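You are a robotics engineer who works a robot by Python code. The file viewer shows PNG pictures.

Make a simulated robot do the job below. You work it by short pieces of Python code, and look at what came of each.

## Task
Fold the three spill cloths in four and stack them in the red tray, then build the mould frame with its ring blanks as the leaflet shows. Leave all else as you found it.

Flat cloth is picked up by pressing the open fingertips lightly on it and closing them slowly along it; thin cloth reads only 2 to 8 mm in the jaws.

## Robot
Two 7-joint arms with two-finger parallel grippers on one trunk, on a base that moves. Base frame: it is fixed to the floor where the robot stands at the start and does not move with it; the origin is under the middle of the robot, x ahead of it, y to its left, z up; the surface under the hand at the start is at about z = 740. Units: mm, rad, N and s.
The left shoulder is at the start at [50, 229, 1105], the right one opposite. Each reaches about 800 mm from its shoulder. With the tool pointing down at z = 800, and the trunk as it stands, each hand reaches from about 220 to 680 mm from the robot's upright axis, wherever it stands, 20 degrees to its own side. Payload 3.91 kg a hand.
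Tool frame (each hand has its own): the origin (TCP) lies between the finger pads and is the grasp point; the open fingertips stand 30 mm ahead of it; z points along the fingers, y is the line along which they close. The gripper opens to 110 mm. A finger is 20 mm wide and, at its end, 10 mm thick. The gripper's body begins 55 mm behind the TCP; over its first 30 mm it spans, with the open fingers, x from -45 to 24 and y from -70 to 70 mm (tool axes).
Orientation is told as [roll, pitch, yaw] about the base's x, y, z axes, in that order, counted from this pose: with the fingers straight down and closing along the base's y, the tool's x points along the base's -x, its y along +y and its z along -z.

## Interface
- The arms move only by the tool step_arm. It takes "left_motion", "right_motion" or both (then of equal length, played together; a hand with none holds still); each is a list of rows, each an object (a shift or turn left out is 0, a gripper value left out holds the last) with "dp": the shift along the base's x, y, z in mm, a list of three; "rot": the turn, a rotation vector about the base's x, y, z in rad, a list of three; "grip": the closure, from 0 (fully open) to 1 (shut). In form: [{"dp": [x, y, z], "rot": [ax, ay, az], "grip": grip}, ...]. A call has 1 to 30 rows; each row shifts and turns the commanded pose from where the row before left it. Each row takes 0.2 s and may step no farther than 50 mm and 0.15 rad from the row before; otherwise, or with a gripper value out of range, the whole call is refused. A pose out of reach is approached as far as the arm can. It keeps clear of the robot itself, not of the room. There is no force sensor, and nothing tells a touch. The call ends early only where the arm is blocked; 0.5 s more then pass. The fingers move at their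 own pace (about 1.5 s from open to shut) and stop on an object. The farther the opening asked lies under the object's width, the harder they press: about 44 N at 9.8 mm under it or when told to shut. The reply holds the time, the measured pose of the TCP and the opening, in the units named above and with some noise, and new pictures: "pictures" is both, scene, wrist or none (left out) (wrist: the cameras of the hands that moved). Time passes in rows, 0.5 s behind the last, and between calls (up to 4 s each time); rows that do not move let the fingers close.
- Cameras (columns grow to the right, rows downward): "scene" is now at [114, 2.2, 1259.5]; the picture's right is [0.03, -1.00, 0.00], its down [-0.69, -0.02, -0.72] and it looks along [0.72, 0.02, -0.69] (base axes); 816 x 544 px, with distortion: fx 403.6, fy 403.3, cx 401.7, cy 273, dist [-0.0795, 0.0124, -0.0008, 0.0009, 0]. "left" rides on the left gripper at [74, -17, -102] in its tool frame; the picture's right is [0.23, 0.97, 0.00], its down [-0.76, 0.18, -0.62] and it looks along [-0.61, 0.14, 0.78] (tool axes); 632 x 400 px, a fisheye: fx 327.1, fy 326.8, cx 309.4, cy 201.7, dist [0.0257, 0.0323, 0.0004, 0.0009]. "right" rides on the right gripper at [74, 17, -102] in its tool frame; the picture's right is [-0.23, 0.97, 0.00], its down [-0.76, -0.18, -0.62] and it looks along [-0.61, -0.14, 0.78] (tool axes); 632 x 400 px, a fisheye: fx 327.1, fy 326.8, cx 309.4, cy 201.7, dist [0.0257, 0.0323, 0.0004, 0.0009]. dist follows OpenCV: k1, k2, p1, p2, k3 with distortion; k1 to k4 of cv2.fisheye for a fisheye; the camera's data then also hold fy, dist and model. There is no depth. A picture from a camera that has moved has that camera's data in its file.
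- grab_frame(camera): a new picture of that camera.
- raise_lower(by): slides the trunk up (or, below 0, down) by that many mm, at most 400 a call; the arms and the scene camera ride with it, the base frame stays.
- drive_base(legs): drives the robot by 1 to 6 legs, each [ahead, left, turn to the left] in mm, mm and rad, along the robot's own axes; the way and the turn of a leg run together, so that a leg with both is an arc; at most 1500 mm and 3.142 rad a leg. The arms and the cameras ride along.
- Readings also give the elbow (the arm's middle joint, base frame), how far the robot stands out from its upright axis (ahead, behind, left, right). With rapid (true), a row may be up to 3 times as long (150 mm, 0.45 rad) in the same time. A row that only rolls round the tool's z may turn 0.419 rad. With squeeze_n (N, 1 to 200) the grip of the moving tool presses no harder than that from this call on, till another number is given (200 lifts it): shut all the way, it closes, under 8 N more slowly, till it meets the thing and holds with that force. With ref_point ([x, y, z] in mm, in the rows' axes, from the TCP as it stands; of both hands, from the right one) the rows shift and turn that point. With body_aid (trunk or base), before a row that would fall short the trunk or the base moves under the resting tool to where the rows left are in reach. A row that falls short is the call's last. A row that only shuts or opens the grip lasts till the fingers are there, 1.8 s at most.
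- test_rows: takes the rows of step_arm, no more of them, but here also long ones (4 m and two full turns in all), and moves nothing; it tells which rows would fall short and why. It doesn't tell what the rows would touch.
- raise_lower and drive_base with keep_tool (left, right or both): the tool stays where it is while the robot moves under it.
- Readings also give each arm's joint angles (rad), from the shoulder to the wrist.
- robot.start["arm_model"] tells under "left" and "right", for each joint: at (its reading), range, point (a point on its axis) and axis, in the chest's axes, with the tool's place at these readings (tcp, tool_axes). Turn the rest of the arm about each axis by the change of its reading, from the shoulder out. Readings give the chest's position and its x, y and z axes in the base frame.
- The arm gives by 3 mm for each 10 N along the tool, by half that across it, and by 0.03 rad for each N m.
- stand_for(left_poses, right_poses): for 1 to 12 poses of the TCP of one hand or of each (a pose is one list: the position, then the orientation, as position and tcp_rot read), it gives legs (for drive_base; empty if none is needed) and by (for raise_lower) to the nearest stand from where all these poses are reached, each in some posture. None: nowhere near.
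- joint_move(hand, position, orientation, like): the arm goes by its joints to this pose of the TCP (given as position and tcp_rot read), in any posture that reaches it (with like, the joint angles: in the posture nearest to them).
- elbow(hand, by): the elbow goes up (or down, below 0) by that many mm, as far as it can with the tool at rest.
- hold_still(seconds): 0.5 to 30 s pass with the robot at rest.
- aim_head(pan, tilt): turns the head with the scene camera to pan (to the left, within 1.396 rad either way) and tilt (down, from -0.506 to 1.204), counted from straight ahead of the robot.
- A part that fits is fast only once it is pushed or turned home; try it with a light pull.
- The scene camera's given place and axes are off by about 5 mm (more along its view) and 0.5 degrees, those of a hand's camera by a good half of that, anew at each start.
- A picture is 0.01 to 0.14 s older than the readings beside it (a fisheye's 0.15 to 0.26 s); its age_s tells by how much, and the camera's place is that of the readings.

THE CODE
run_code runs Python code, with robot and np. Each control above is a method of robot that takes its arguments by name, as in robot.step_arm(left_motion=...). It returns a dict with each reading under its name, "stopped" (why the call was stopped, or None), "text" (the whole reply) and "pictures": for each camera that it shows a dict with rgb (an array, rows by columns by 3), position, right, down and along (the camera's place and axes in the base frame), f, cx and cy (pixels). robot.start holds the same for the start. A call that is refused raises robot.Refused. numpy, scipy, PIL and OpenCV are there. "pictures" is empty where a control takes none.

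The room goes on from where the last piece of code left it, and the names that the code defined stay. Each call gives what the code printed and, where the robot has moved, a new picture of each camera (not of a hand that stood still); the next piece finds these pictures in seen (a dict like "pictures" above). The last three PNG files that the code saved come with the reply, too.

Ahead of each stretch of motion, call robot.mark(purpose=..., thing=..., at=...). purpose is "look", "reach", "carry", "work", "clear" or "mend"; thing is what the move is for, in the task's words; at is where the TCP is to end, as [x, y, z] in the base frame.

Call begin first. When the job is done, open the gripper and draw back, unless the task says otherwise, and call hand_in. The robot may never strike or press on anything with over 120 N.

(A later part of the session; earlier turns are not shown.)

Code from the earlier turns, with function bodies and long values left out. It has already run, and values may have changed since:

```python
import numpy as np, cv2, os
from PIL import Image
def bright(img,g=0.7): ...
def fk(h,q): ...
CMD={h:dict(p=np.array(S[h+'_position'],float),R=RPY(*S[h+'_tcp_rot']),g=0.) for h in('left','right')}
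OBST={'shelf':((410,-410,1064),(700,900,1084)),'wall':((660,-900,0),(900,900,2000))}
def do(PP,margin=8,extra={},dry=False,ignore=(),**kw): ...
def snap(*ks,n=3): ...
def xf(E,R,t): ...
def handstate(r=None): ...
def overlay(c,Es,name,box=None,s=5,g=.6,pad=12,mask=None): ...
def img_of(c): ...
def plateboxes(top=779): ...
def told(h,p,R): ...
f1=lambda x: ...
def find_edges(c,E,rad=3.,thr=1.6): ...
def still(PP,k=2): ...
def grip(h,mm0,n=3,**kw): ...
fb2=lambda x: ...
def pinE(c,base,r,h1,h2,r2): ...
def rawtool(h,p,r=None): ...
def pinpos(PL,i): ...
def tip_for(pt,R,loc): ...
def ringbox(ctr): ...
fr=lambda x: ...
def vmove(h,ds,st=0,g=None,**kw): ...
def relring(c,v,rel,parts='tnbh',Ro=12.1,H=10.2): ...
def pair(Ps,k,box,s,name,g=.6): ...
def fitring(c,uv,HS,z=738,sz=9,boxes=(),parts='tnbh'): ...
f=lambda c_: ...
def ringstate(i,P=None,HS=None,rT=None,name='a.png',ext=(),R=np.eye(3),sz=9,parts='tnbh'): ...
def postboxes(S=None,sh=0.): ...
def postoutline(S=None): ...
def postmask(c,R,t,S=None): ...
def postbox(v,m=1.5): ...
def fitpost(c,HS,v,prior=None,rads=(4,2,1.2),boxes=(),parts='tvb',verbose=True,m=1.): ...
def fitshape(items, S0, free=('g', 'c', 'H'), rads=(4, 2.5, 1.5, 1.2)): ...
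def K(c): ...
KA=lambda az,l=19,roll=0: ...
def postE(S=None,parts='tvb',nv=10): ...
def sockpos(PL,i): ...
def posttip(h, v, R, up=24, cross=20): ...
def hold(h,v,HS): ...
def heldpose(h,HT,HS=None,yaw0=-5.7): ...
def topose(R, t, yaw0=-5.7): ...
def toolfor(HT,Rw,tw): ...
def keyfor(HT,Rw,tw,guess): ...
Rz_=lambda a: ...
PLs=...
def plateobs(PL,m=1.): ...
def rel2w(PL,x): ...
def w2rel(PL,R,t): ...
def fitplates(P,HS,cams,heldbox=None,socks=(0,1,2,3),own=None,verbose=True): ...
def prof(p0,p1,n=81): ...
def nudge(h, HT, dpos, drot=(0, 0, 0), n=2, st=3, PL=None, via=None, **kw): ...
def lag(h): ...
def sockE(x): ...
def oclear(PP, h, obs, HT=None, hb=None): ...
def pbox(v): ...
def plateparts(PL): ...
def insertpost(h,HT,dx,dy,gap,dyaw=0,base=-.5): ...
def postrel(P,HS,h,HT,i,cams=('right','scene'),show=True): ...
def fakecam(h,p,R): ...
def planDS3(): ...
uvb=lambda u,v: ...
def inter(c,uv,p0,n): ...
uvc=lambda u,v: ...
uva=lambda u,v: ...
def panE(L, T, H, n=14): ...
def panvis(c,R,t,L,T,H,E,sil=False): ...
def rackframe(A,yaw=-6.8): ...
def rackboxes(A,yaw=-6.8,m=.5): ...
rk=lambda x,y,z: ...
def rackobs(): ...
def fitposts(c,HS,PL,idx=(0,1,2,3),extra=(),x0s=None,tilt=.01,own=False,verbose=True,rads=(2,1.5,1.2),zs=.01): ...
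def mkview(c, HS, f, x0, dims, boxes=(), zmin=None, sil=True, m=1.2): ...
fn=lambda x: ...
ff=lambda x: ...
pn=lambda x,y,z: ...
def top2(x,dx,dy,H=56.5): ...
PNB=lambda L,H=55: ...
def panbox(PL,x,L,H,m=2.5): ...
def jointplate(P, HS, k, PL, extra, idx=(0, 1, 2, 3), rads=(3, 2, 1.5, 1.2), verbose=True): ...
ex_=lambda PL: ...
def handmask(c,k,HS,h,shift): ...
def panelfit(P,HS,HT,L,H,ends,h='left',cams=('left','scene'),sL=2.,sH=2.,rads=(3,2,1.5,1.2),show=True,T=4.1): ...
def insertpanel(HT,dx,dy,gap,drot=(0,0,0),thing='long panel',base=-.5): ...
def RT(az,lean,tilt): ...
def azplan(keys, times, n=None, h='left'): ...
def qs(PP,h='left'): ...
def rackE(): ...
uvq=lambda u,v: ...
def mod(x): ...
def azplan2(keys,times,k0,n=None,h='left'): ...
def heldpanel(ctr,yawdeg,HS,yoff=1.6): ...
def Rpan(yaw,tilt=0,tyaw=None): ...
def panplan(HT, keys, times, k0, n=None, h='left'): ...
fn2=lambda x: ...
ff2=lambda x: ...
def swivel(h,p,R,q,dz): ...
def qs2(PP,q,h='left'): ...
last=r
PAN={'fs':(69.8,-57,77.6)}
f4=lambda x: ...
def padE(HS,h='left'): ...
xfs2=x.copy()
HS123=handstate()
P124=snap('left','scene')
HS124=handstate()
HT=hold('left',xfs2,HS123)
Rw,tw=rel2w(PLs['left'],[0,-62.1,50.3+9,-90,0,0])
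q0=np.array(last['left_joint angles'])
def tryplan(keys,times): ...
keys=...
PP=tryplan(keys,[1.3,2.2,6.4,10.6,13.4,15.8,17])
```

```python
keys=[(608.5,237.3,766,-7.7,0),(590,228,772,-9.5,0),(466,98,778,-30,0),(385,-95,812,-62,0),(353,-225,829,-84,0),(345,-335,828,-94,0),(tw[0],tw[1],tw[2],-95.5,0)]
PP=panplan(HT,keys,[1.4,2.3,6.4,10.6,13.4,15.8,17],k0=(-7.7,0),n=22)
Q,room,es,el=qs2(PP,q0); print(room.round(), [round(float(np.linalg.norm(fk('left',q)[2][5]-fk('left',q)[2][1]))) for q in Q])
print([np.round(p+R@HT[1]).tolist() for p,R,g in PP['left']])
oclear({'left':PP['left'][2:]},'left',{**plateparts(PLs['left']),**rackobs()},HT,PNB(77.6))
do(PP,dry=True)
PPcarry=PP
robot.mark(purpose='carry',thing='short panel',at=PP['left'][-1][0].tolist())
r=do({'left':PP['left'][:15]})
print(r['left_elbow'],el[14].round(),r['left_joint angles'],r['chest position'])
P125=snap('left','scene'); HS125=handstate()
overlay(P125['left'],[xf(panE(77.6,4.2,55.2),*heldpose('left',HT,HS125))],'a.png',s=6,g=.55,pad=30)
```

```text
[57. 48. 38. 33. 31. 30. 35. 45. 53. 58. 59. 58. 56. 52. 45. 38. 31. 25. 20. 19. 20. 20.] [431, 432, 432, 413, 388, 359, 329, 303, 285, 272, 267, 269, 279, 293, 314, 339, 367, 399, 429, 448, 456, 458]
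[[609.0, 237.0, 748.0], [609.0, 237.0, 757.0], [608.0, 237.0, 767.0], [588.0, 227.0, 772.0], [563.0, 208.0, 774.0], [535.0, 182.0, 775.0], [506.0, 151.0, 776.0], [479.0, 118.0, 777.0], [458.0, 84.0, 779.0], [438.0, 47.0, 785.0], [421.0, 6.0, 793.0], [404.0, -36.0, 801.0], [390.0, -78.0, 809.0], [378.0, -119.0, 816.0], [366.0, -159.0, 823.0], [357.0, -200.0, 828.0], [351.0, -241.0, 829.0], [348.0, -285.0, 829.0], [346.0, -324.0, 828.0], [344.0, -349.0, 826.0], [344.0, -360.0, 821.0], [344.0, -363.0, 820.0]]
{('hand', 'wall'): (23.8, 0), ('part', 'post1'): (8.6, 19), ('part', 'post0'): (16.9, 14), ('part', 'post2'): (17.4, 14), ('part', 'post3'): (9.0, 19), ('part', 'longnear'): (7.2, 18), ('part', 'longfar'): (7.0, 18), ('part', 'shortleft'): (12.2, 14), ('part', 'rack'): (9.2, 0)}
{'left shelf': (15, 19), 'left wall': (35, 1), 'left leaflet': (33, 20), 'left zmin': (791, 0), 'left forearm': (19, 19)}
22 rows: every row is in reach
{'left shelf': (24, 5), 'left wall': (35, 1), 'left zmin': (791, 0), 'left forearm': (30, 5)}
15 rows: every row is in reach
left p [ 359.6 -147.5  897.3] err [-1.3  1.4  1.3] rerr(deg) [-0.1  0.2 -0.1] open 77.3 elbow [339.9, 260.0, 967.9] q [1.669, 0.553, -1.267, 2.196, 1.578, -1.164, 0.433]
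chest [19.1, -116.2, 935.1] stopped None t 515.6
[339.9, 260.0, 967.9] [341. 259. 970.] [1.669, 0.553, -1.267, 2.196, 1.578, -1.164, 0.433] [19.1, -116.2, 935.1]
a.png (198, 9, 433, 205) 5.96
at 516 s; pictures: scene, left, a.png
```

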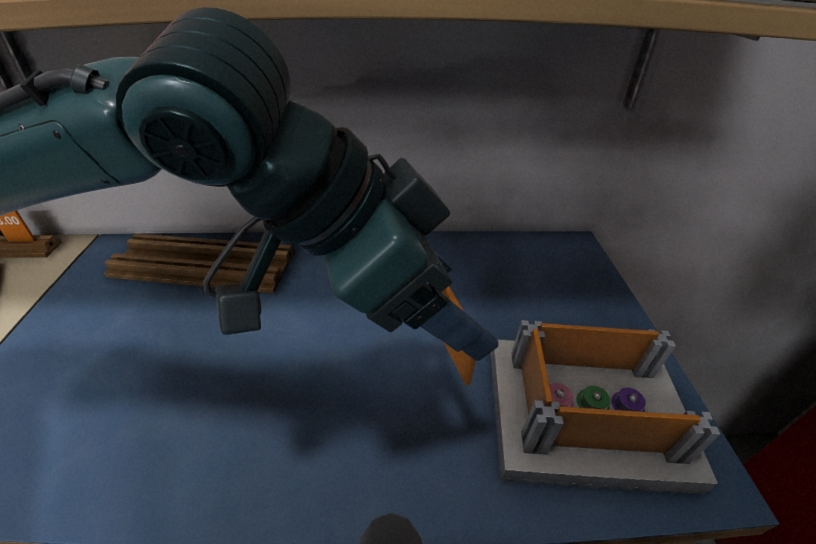

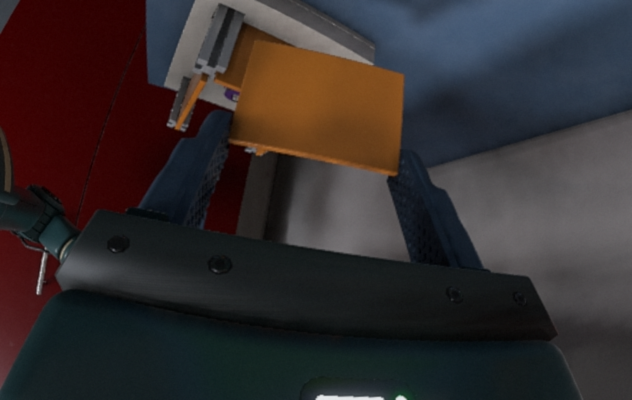

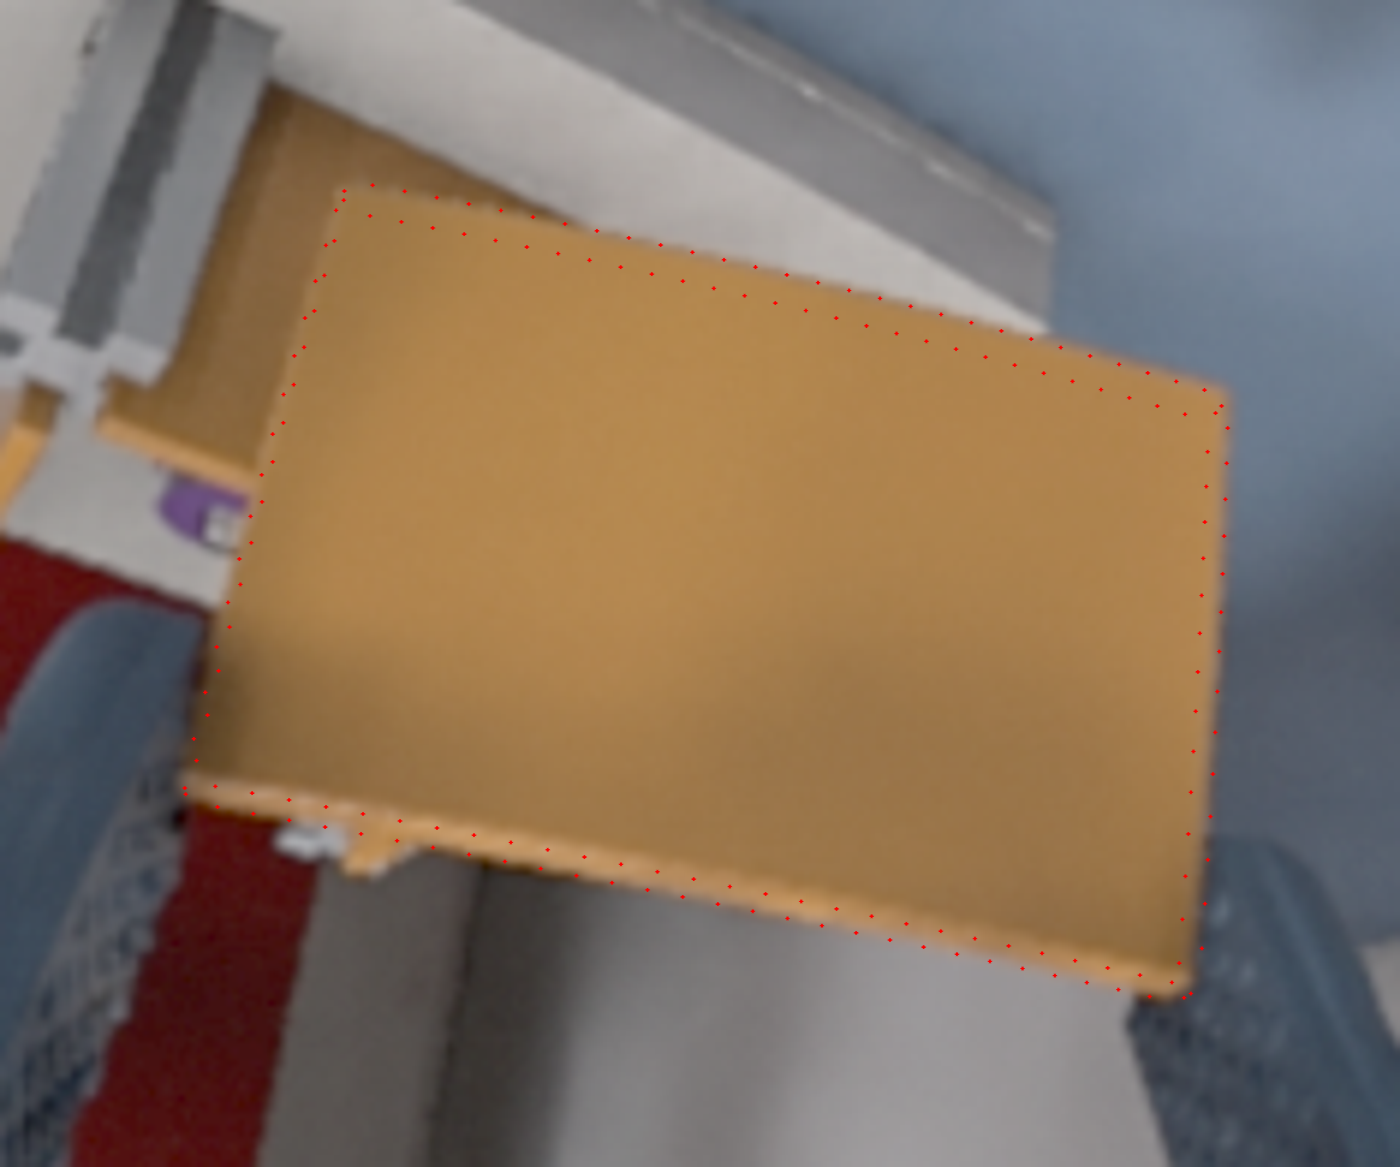

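```python
r=do(still({'left':PPcarry['left'][15:]},2))
P126=snap('left','scene'); HS126=handstate()
Image.fromarray(bright(P126['left']['rgb'],.6)).resize((1264,800),Image.BICUBIC).save('c.png')
F=panelfit(P126,HS126,HT,77.6,55.2,(1,3),rads=(6,4,3,2,1.5,1.2),sL=.3,sH=.3)
```

```text
{'left shelf': (15, 4), 'left leaflet': (33, 5), 'left zmin': (862, 6), 'left forearm': (19, 4)}
9 rows: every row is in reach
left p [ 342.5 -349.9  893.2] err [-0.3  2.   0.5] rerr(deg) [-0.1  0.2 -0.1] open 77.3 elbow [372.9, 64.1, 971.0] q [1.681, -0.098, -1.337, 1.581, 1.658, -1.094, 0.049]
chest [19.4, -116.1, 932.9] stopped None t 517.5
n [15, 0, 76, 0, 54, 83, 81, 29, 61, 116, 87, 43] sig 0.18
left [350.11, -301.07, 760.8, -5.33, 0.72, -0.55]
scene [344.35, -297.62, 757.68, -5.47, 0.79, 0.13]
model [-0.88, -60.25, 60.03, -90.27, -0.77, -0.84]
fit   [-1.28, -61.2, 59.55, -88.34, -0.11, 0.03] L,H [78.1 55.2] +- [0.12, 0.14, 0.18, 0.12, 0.1, 0.28, 0.14, 0.11]
posts [[0.09, 0.01], [-0.17, -0.32], [0.41, 0.14], [-0.12, -0.44]] dz -0.50
end at post 1 offset from groove bottom centre (plate x,y) [-2.31, 2.35] gap to post top 9.17
end at post 3 offset from groove bottom centre (plate x,y) [0.04, 0.22] gap to post top 9.32
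a.png (223, 0, 443, 183) 5
b.png (485, 312, 737, 489) 5
at 518 s; pictures: scene, left, c.png, a.png, b.png
```

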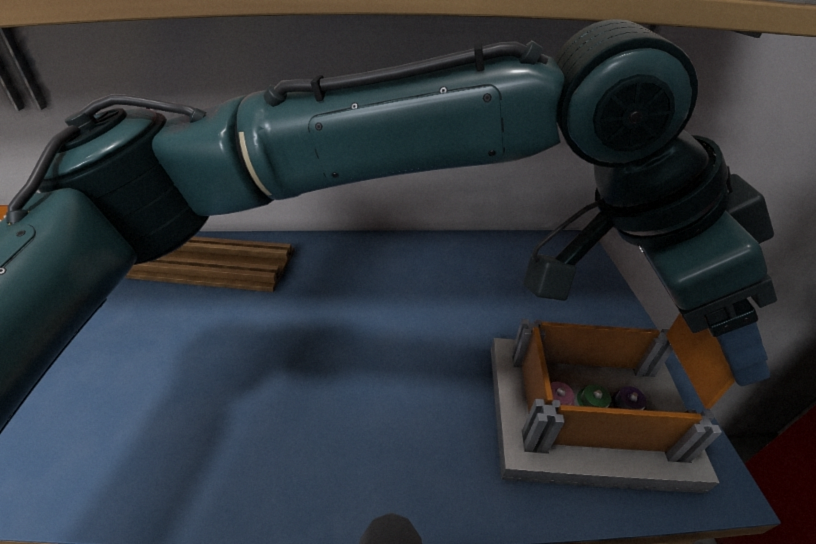

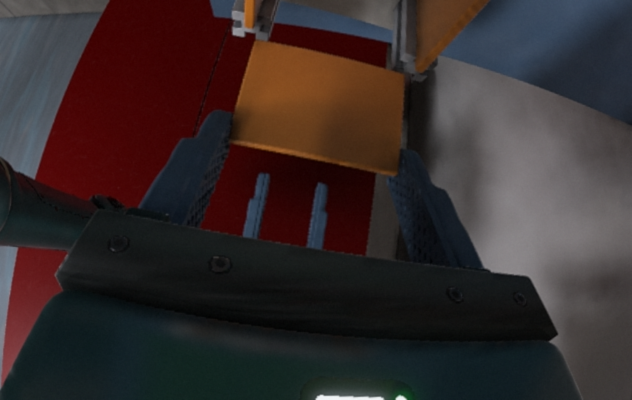

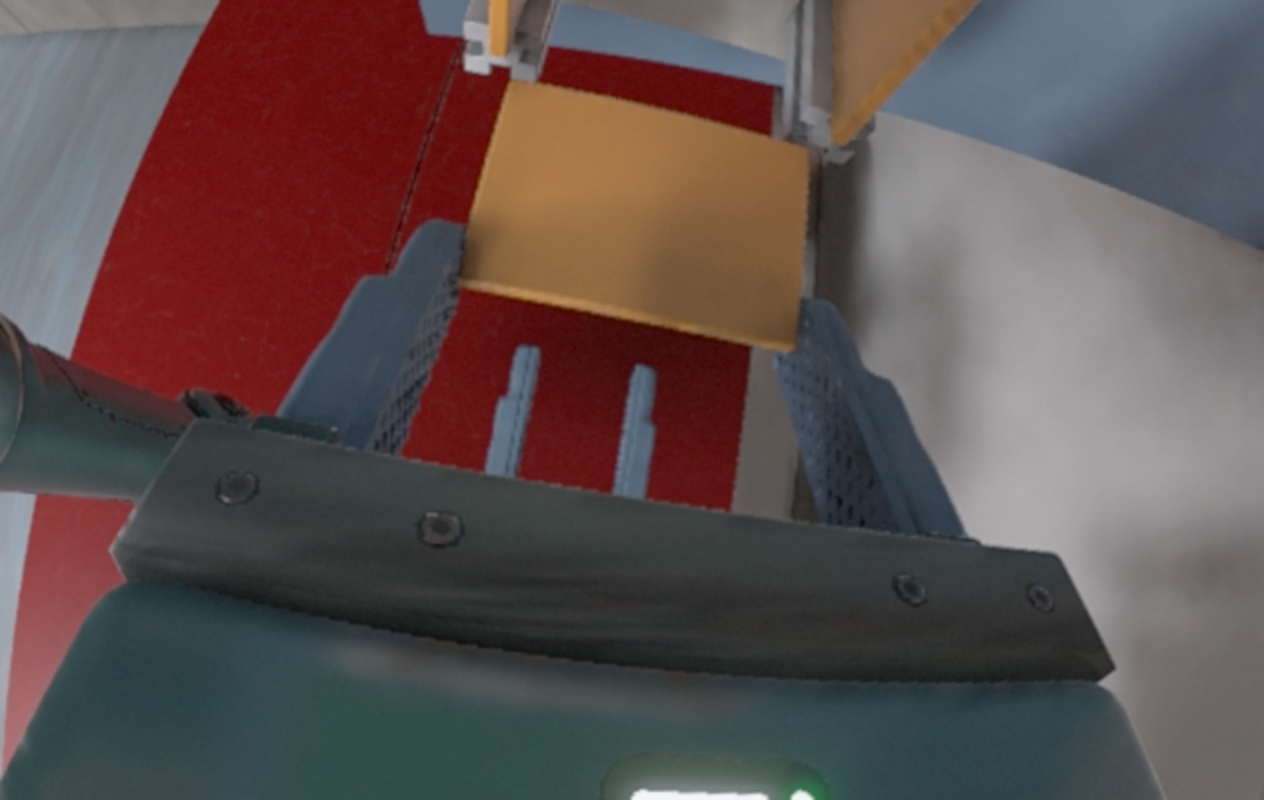

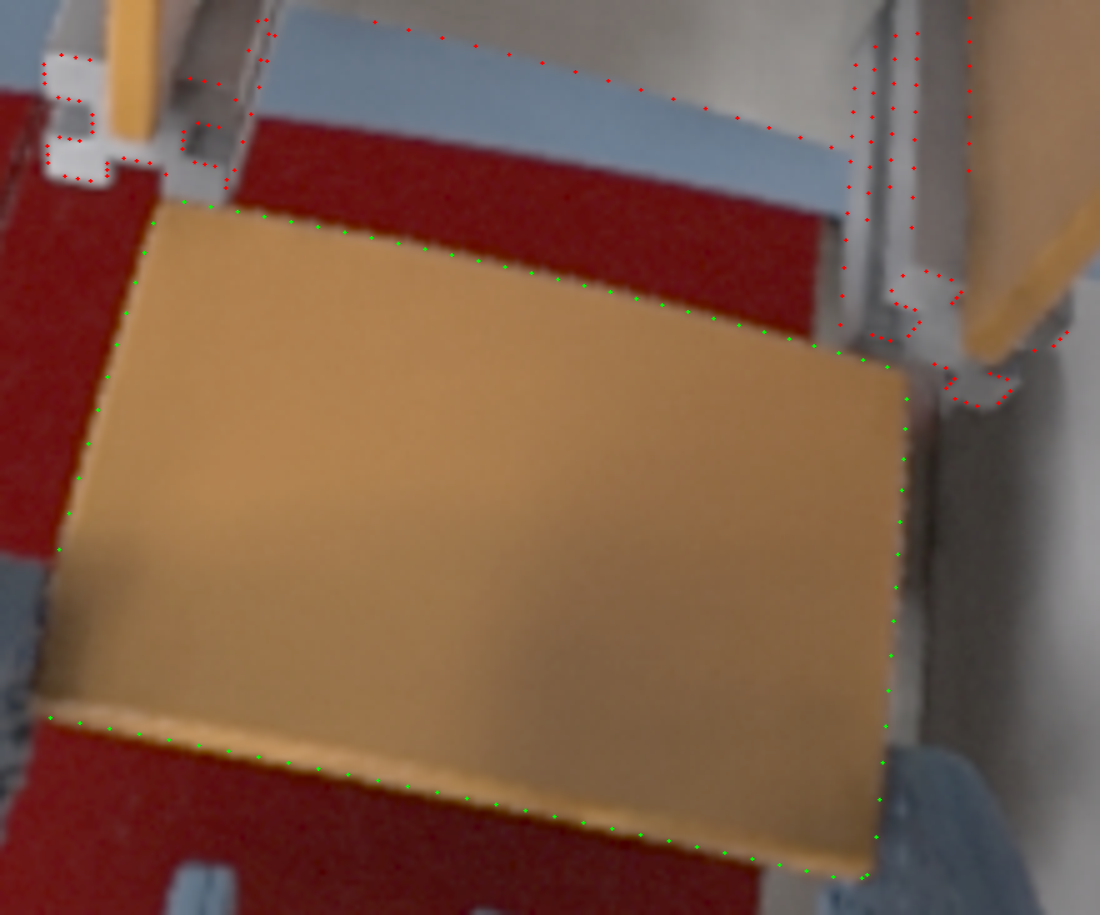

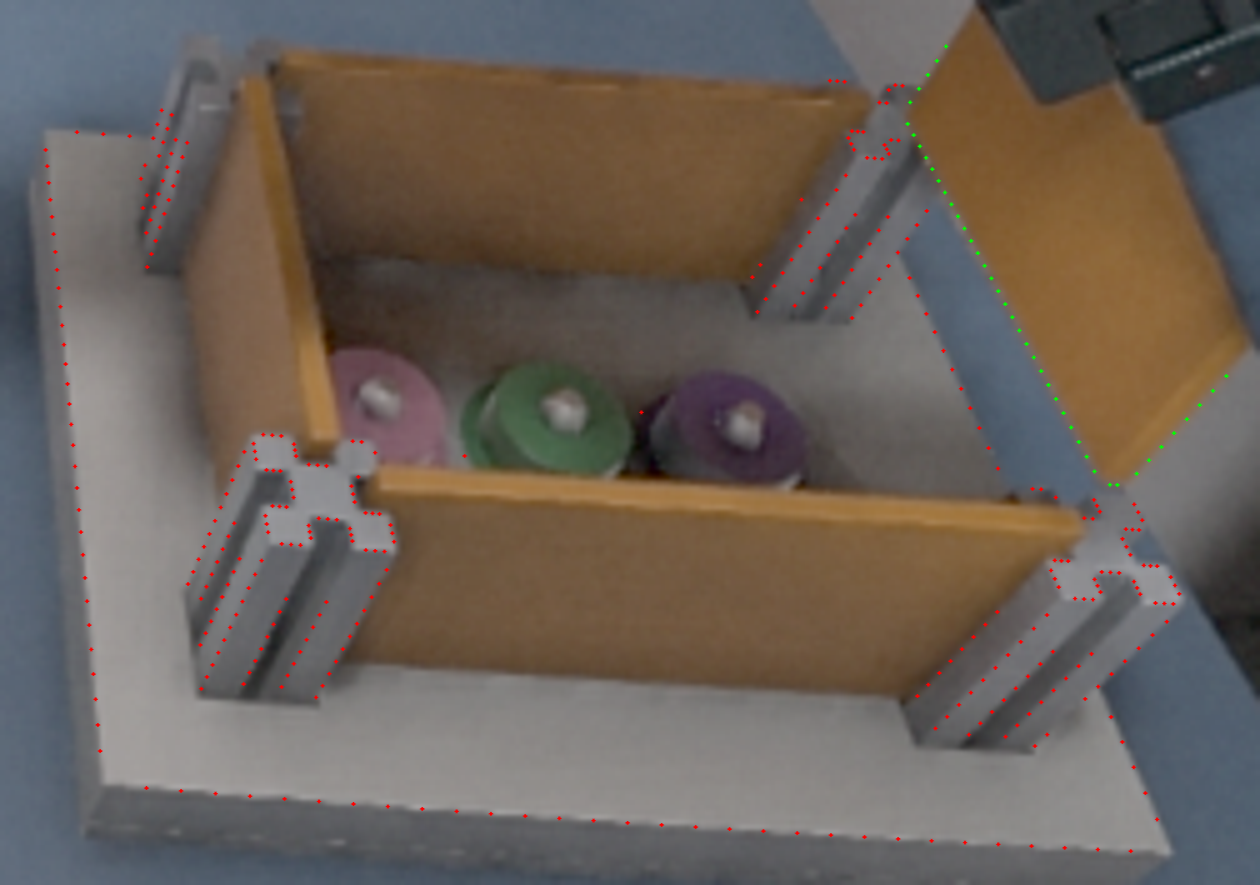

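```python
P127=snap('left','scene',n=8); HS127=handstate()
F=panelfit(P127,HS127,HT,77.6,55.2,(1,3),rads=(4,3,2,1.5,1.2),sL=.3,sH=.3,show=False)
print('--- again from that hold')
F2=panelfit(P127,HS127,F['HT'],77.6,55.2,(1,3),rads=(2,1.5,1.2),sL=2,sH=2,show=False)
print('--- left only')
sv={k:v.copy() for k,v in PLs.items()}
F3=panelfit(P127,HS127,F['HT'],77.6,55.2,(1,3),cams=('left',),rads=(2,1.5,1.2),sL=.2,sH=.2,show=False)
PLs.update(sv)
pair([P127],'left',(215,0,450,110),6,'a.png',g=.55)
pair([P127],'scene',(625,300,775,470),8,'b.png',g=.55)
```

```text
n [15, 0, 75, 0, 53, 83, 82, 30, 59, 116, 88, 43] sig 0.18
left [350.11, -301.06, 760.82, -5.3, 0.73, -0.6]
scene [344.37, -297.63, 757.65, -5.46, 0.8, 0.12]
model [-0.86, -60.24, 60.02, -90.29, -0.81, -0.85]
fit   [-1.24, -61.26, 59.49, -88.37, -0.16, 0.03] L,H [78.1 55.2] +- [0.12, 0.14, 0.18, 0.12, 0.1, 0.29, 0.14, 0.11]
posts [[0.09, 0.02], [-0.2, -0.29], [0.42, 0.14], [-0.11, -0.46]] dz -0.50
end at post 1 offset from groove bottom centre (plate x,y) [-2.21, 2.24] gap to post top 9.08
end at post 3 offset from groove bottom centre (plate x,y) [0.03, 0.2] gap to post top 9.29
--- again from that hold
n [15, 0, 75, 0, 53, 83, 82, 30, 59, 116, 88, 43] sig 0.18
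left [350.08, -301.1, 760.78, -5.28, 0.74, -0.62]
scene [344.37, -297.63, 757.64, -5.47, 0.79, 0.13]
model [-1.22, -61.2, 59.53, -88.4, -0.19, 0.02]
fit   [-1.21, -61.26, 59.47, -88.41, -0.19, 0.2] L,H [78.2 55.2] +- [0.11, 0.14, 0.18, 0.11, 0.09, 0.25, 0.13, 0.12]
posts [[0.09, 0.02], [-0.18, -0.3], [0.41, 0.14], [-0.11, -0.47]] dz -0.51
end at post 1 offset from groove bottom centre (plate x,y) [-2.15, 2.22] gap to post top 9.05
end at post 3 offset from groove bottom centre (plate x,y) [0.03, 0.22] gap to post top 9.30
--- left only
n [15, 0, 77, 0, 52, 83] sig 0.19
left [349.86, -301.32, 759.94, -5.16, 0.38, -0.71]
model [-1.05, -61.33, 59.98, -88.52, -0.27, 0.38]
fit   [-1.14, -60.49, 60.62, -88.53, -0.24, 0.51] L,H [77.7 54.8] +- [0.14, 0.39, 0.35, 0.18, 0.12, 0.31, 0.15, 0.18]
posts [[0.1, -0.02], [-0.04, -0.36], [0.22, 0.24], [0.07, -0.53]] dz -0.04
end at post 1 offset from groove bottom centre (plate x,y) [-2.49, 2.97] gap to post top 10.16
end at post 3 offset from groove bottom centre (plate x,y) [0.17, 1.14] gap to post top 10.49
at 518 s; pictures: a.png, b.png
```

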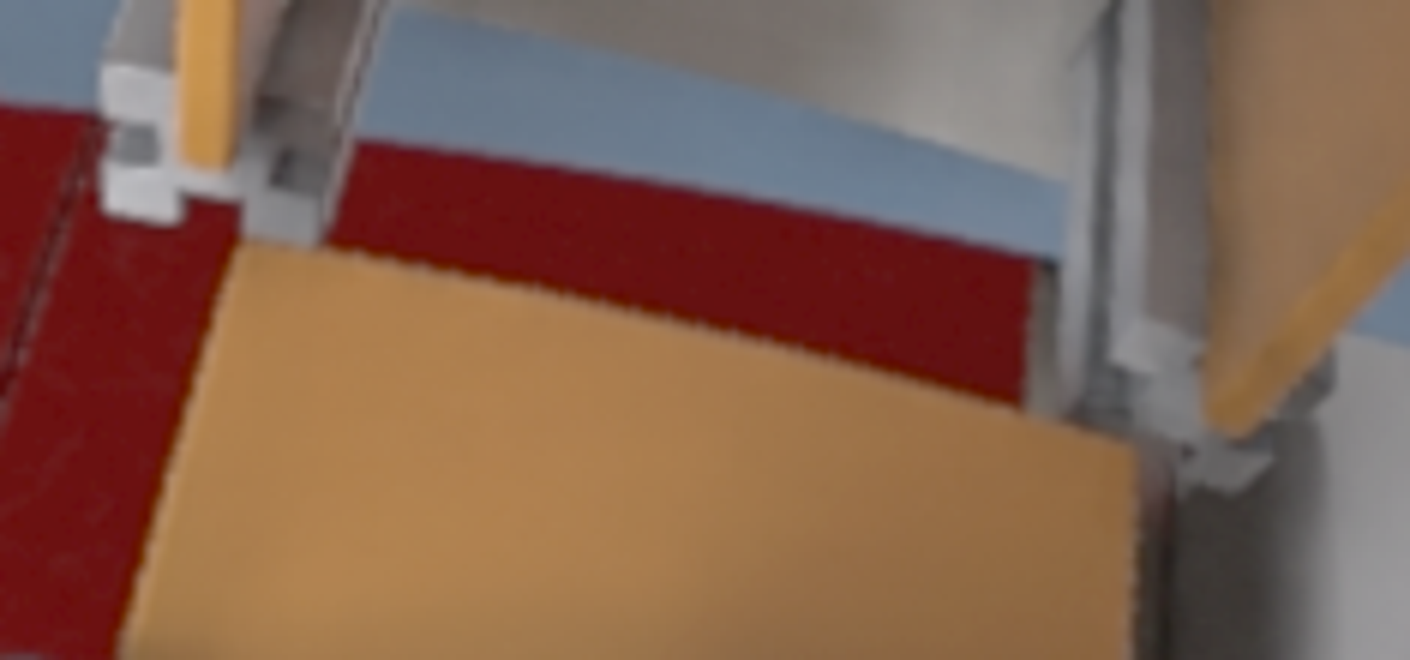

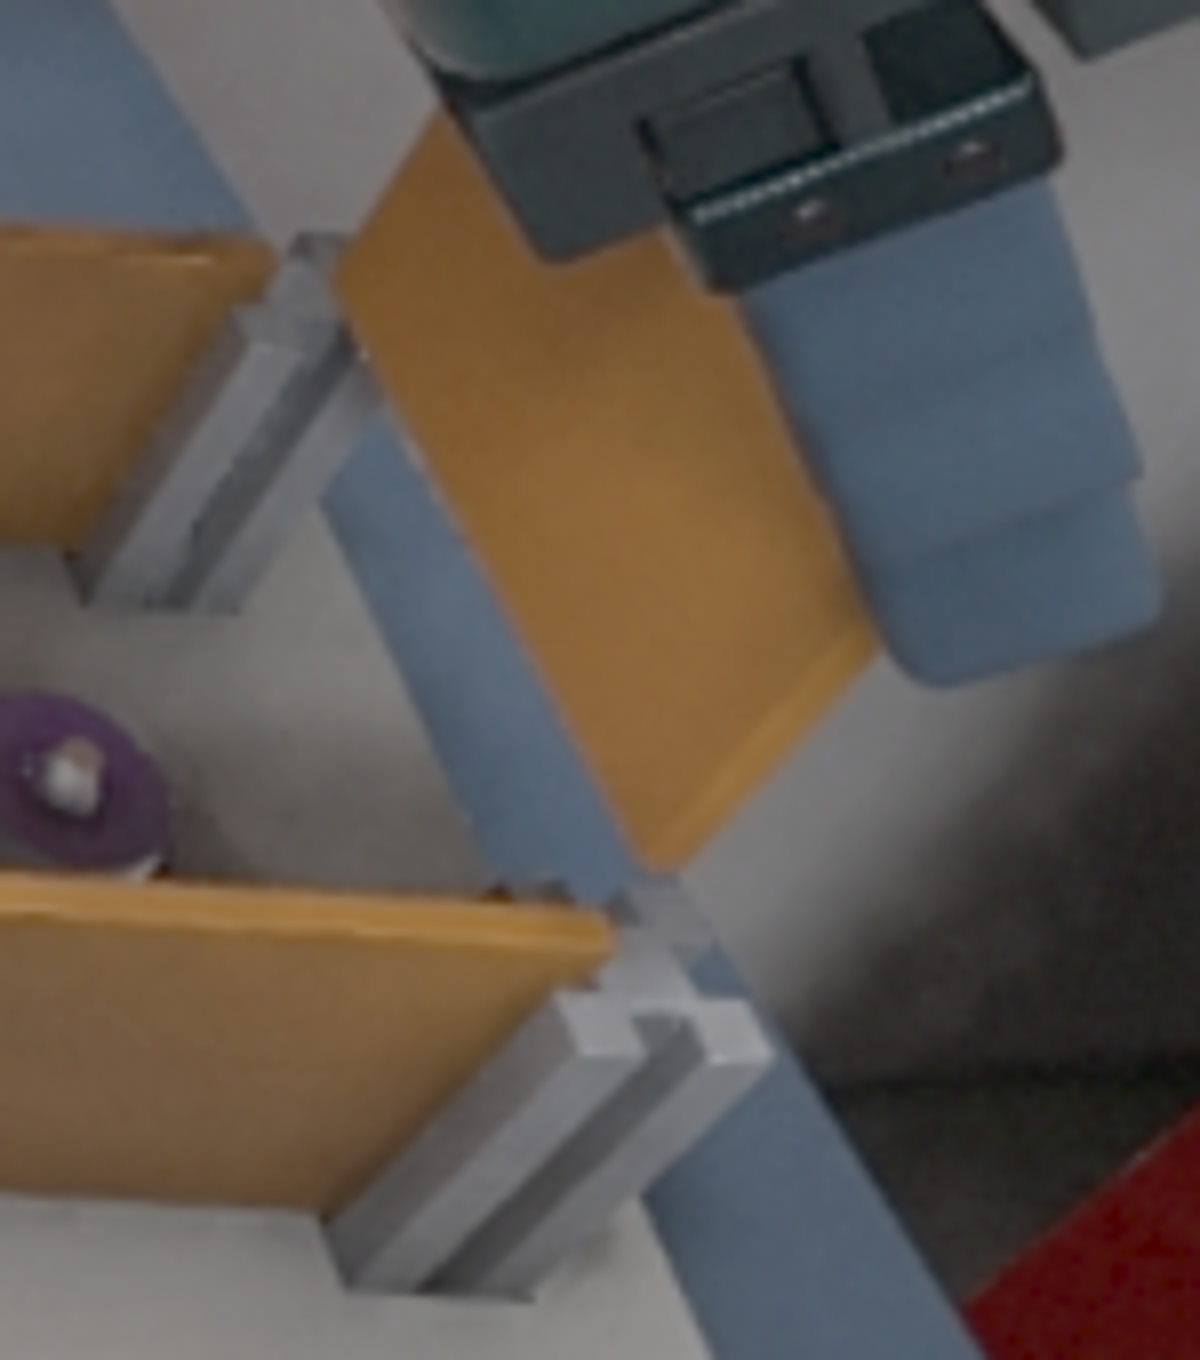

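```python
HT=F2['HT']
r=nudge('left',HT,(1.1,-1.25,-6.6),(0,0,-1.5),via=[(.7,.4),(1,.85),(1,1)],st=2)
P128=snap('left','scene',n=6); HS128=handstate()
F=panelfit(P128,HS128,HT,77.6,55.2,(1,3),rads=(3,2,1.5,1.2),sL=1,sH=.5)
pair([P128],'scene',(625,300,775,470),8,'c.png',g=.55)
```

```text
left p [ 343.4 -351.2  886.9] err [-0.7  2.   0.8] rerr(deg) [-0.1  0.2  0.1] open 77.3 elbow [372.9, 62.9, 964.9] q [1.663, -0.103, -1.34, 1.571, 1.662, -1.093, 0.01]
chest [19.3, -116.1, 932.9] stopped None t 518.6
n [17, 0, 70, 0, 52, 82, 81, 27, 57, 116, 85, 42] sig 0.16
left [350.17, -301.01, 760.7, -5.47, 0.58, -0.49]
scene [344.47, -297.68, 757.51, -5.48, 0.74, 0.07]
model [-0.52, -62.83, 53.1, -89.47, -0.04, 0.35]
fit   [-0.6, -62.48, 53.3, -89.75, -0.14, 0.3] L,H [78.1 55.1] +- [0.11, 0.12, 0.15, 0.1, 0.08, 0.2, 0.12, 0.09]
posts [[0.08, -0.02], [-0.28, -0.2], [0.34, 0.16], [-0.16, -0.4]] dz -0.25
end at post 1 offset from groove bottom centre (plate x,y) [-1.5, -0.01] gap to post top 2.91
end at post 3 offset from groove bottom centre (plate x,y) [0.75, -0.15] gap to post top 3.10
a.png (217, 0, 444, 183) 5
b.png (485, 319, 733, 489) 5
at 519 s; pictures: scene, left, a.png, b.png, c.png
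```

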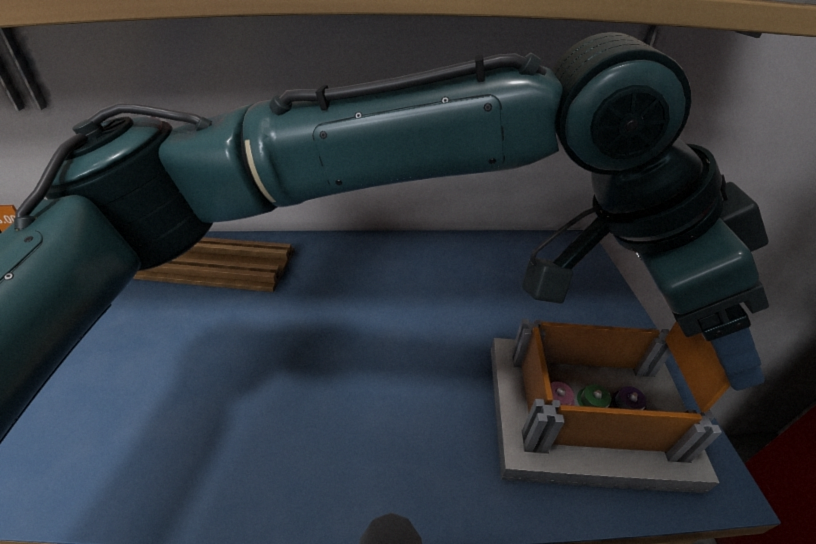

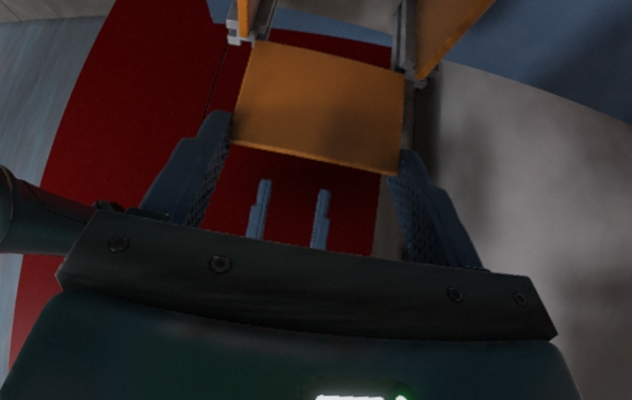

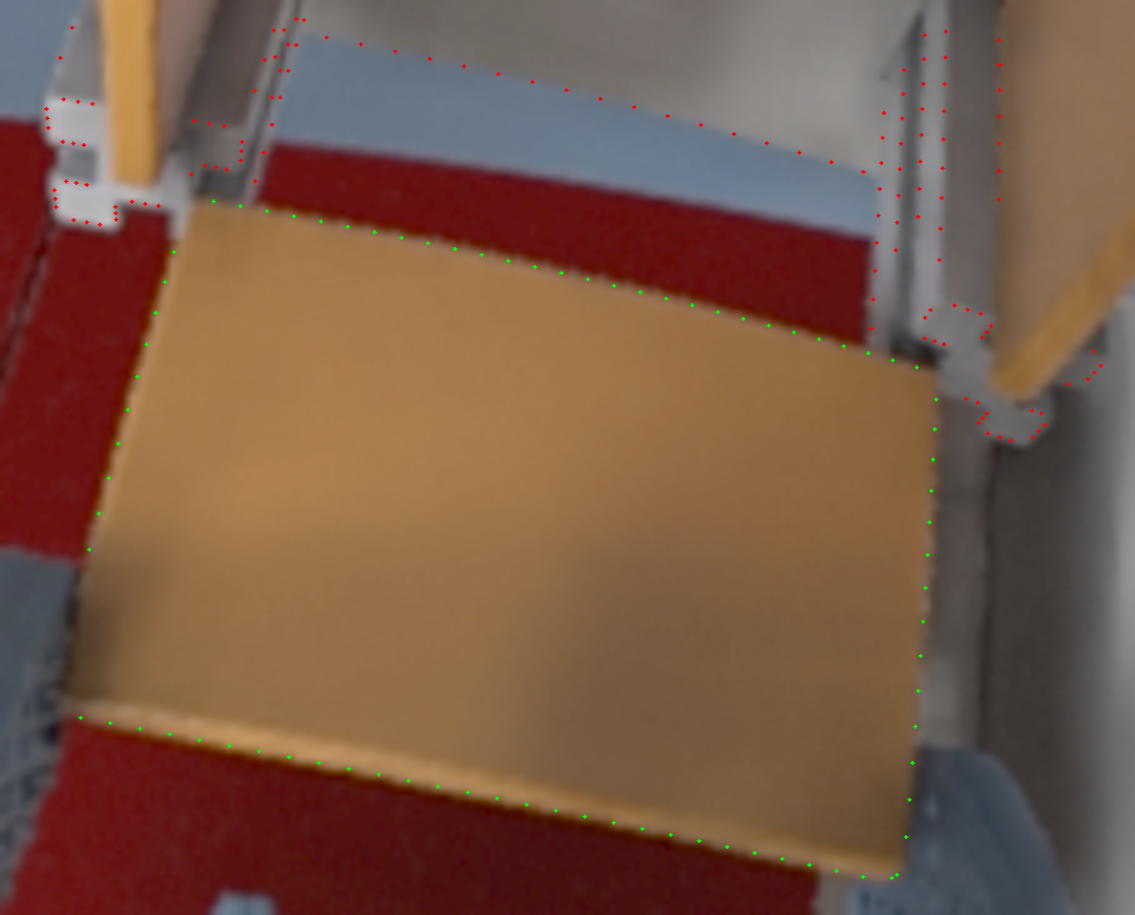

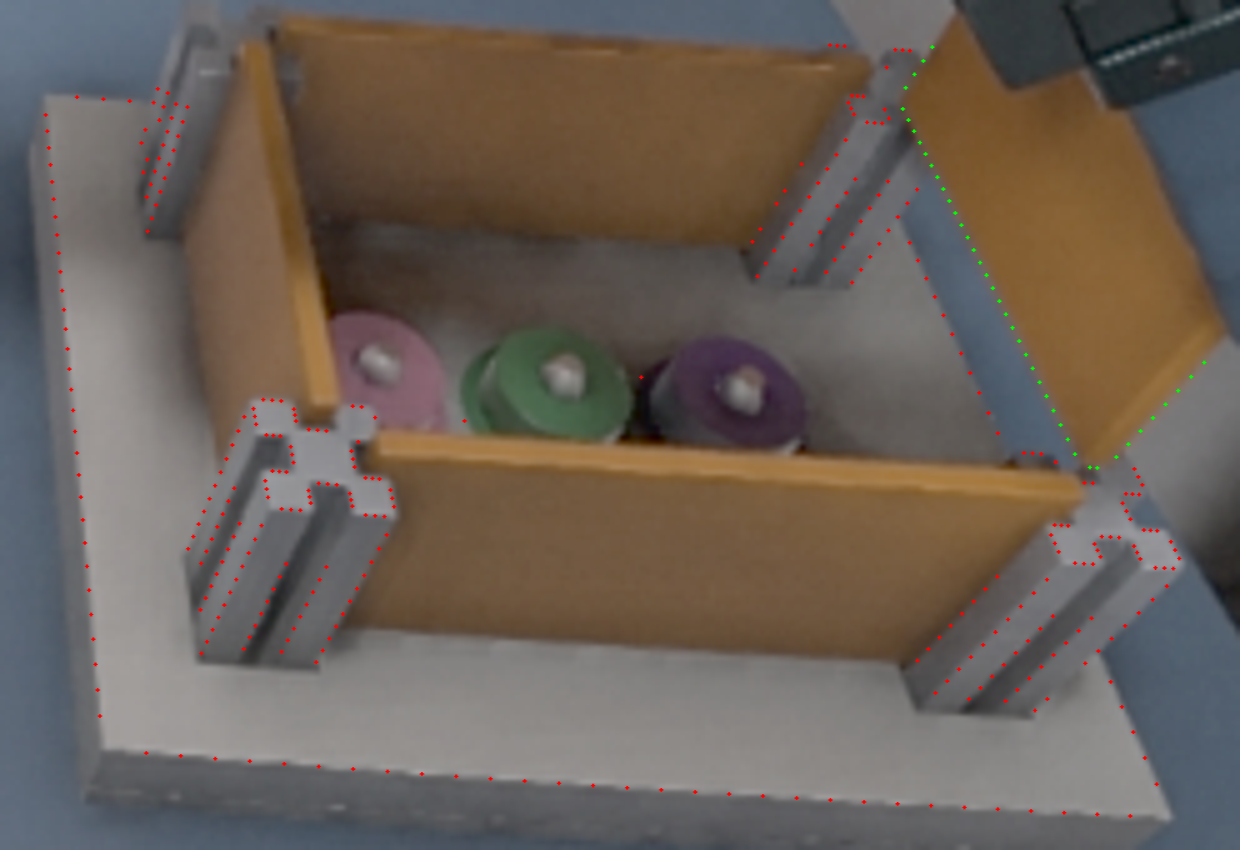

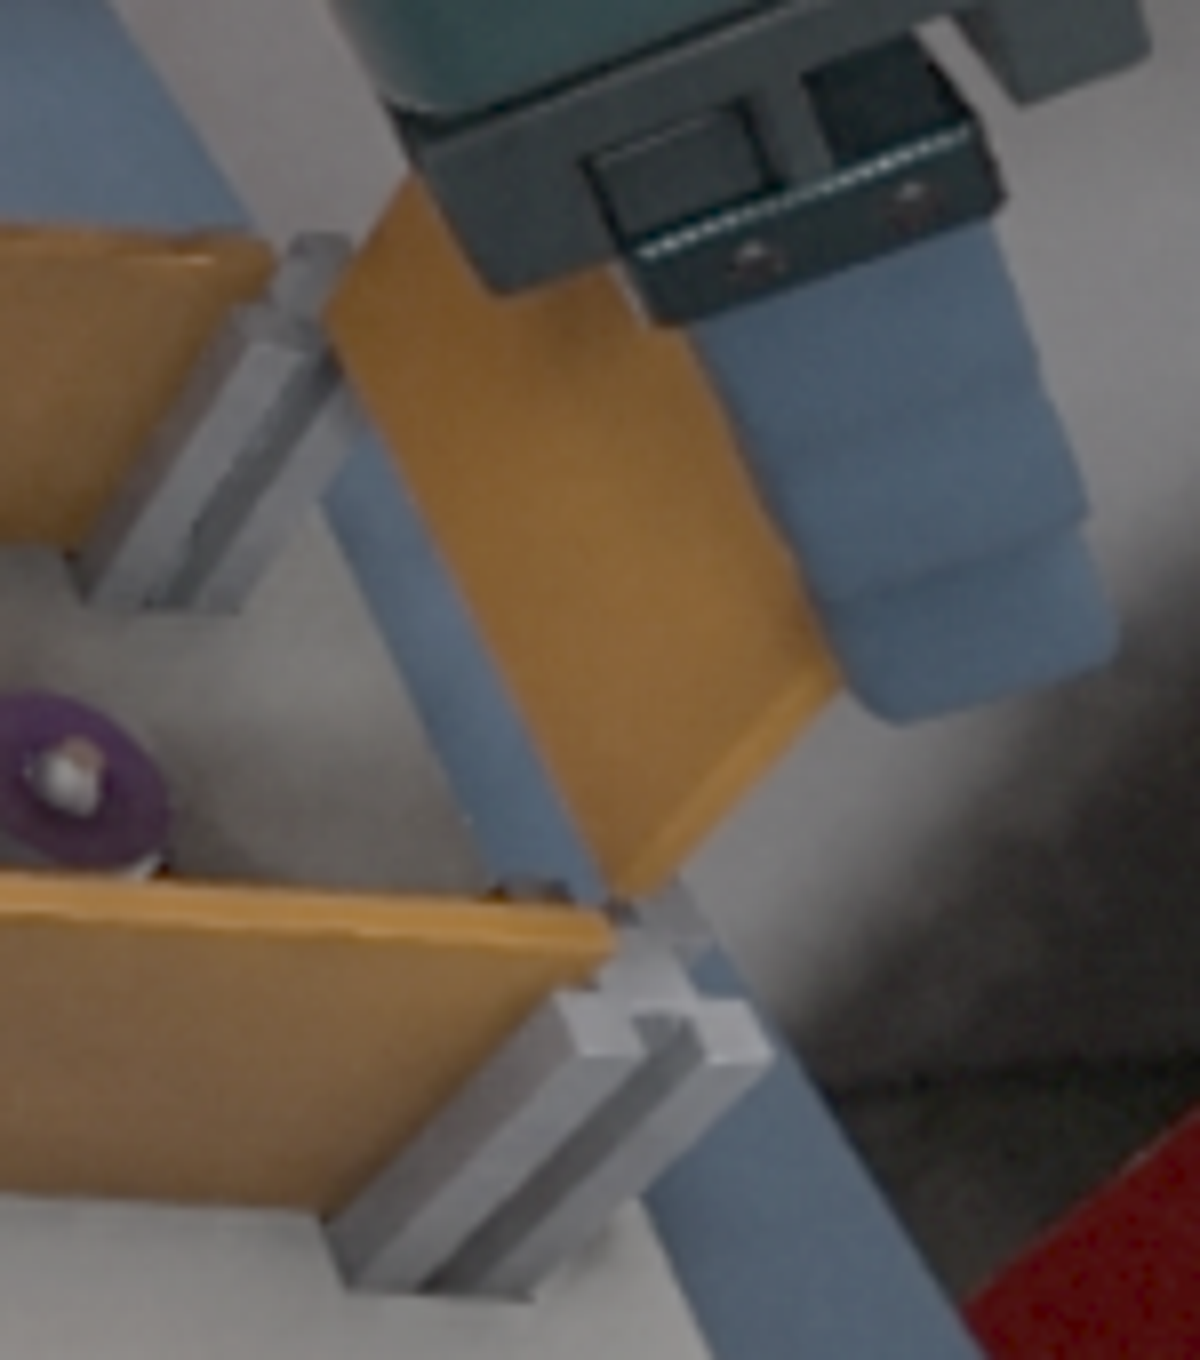

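```python
HT=F['HT']; h='left'
c=CMD[h]; oclear({'left':[(c['p']+lag(h)+[.45,0,-41.5],c['R'],1.)]},'left',plateparts(PLs['left']),HT,PNB(77.6))
robot.mark(purpose='carry',thing='short panel',at=(CMD[h]['p']+[.45,0,-41.5]).tolist())
l0=lag(h); print(l0)
r=nudge(h,HT,(.5,.05,-6.5),via=[(.7,.12),(1,.25),(1,.6),(1,1)],st=0)
print(lag(h)-l0)
if lag(h)[2]-l0[2]<1.0:
    r=nudge(h,HT,(0,0,-35),via=[(1,s_) for s_ in(.09,.27,.5,.72,.9,1)],st=1)
    print(lag(h)-l0)
P129=snap('left','scene',n=4); HS129=handstate()
pair([P129],'scene',(610,290,775,480),7,'b.png',g=.55)
pair([P129],'left',(150,0,500,260),4,'a.png',g=.55)
```

```text
{('hand', 'post1'): (3.3, 0), ('hand', 'post3'): (4.1, 0), ('hand', 'longnear'): (3.2, 0), ('hand', 'longfar'): (3.0, 0), ('part', 'plate'): (11.7, 0), ('part', 'rings'): (14.2, 0), ('part', 'pins'): (22.6, 0), ('part', 'post1'): (0.0, 0), ('part', 'post3'): (0.0, 0), ('part', 'longnear'): (6.5, 0), ('part', 'longfar'): (6.7, 0)}
[-0.7  2.   0.8]
left p [ 344.1 -351.4  880.7] err [-0.5  1.8  1.1] rerr(deg) [0.  0.2 0.1] open 77.3 elbow [374.1, 62.8, 961.9] q [1.651, -0.101, -1.351, 1.574, 1.651, -1.084, 0.009]
chest [19.3, -116.1, 932.9] stopped None t 519.9
[ 0.2 -0.2  0.3]
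left p [ 344.2 -351.3  845.5] err [-0.4  1.9  0.9] rerr(deg) [0.  0.2 0.1] open 77.3 elbow [375.1, 66.1, 942.2] q [1.59, -0.091, -1.405, 1.602, 1.592, -1.037, 0.014]
chest [19.4, -116.1, 932.9] stopped None t 521.3
[ 0.3 -0.1  0.1]
at 521 s; pictures: scene, left, b.png, a.png
```

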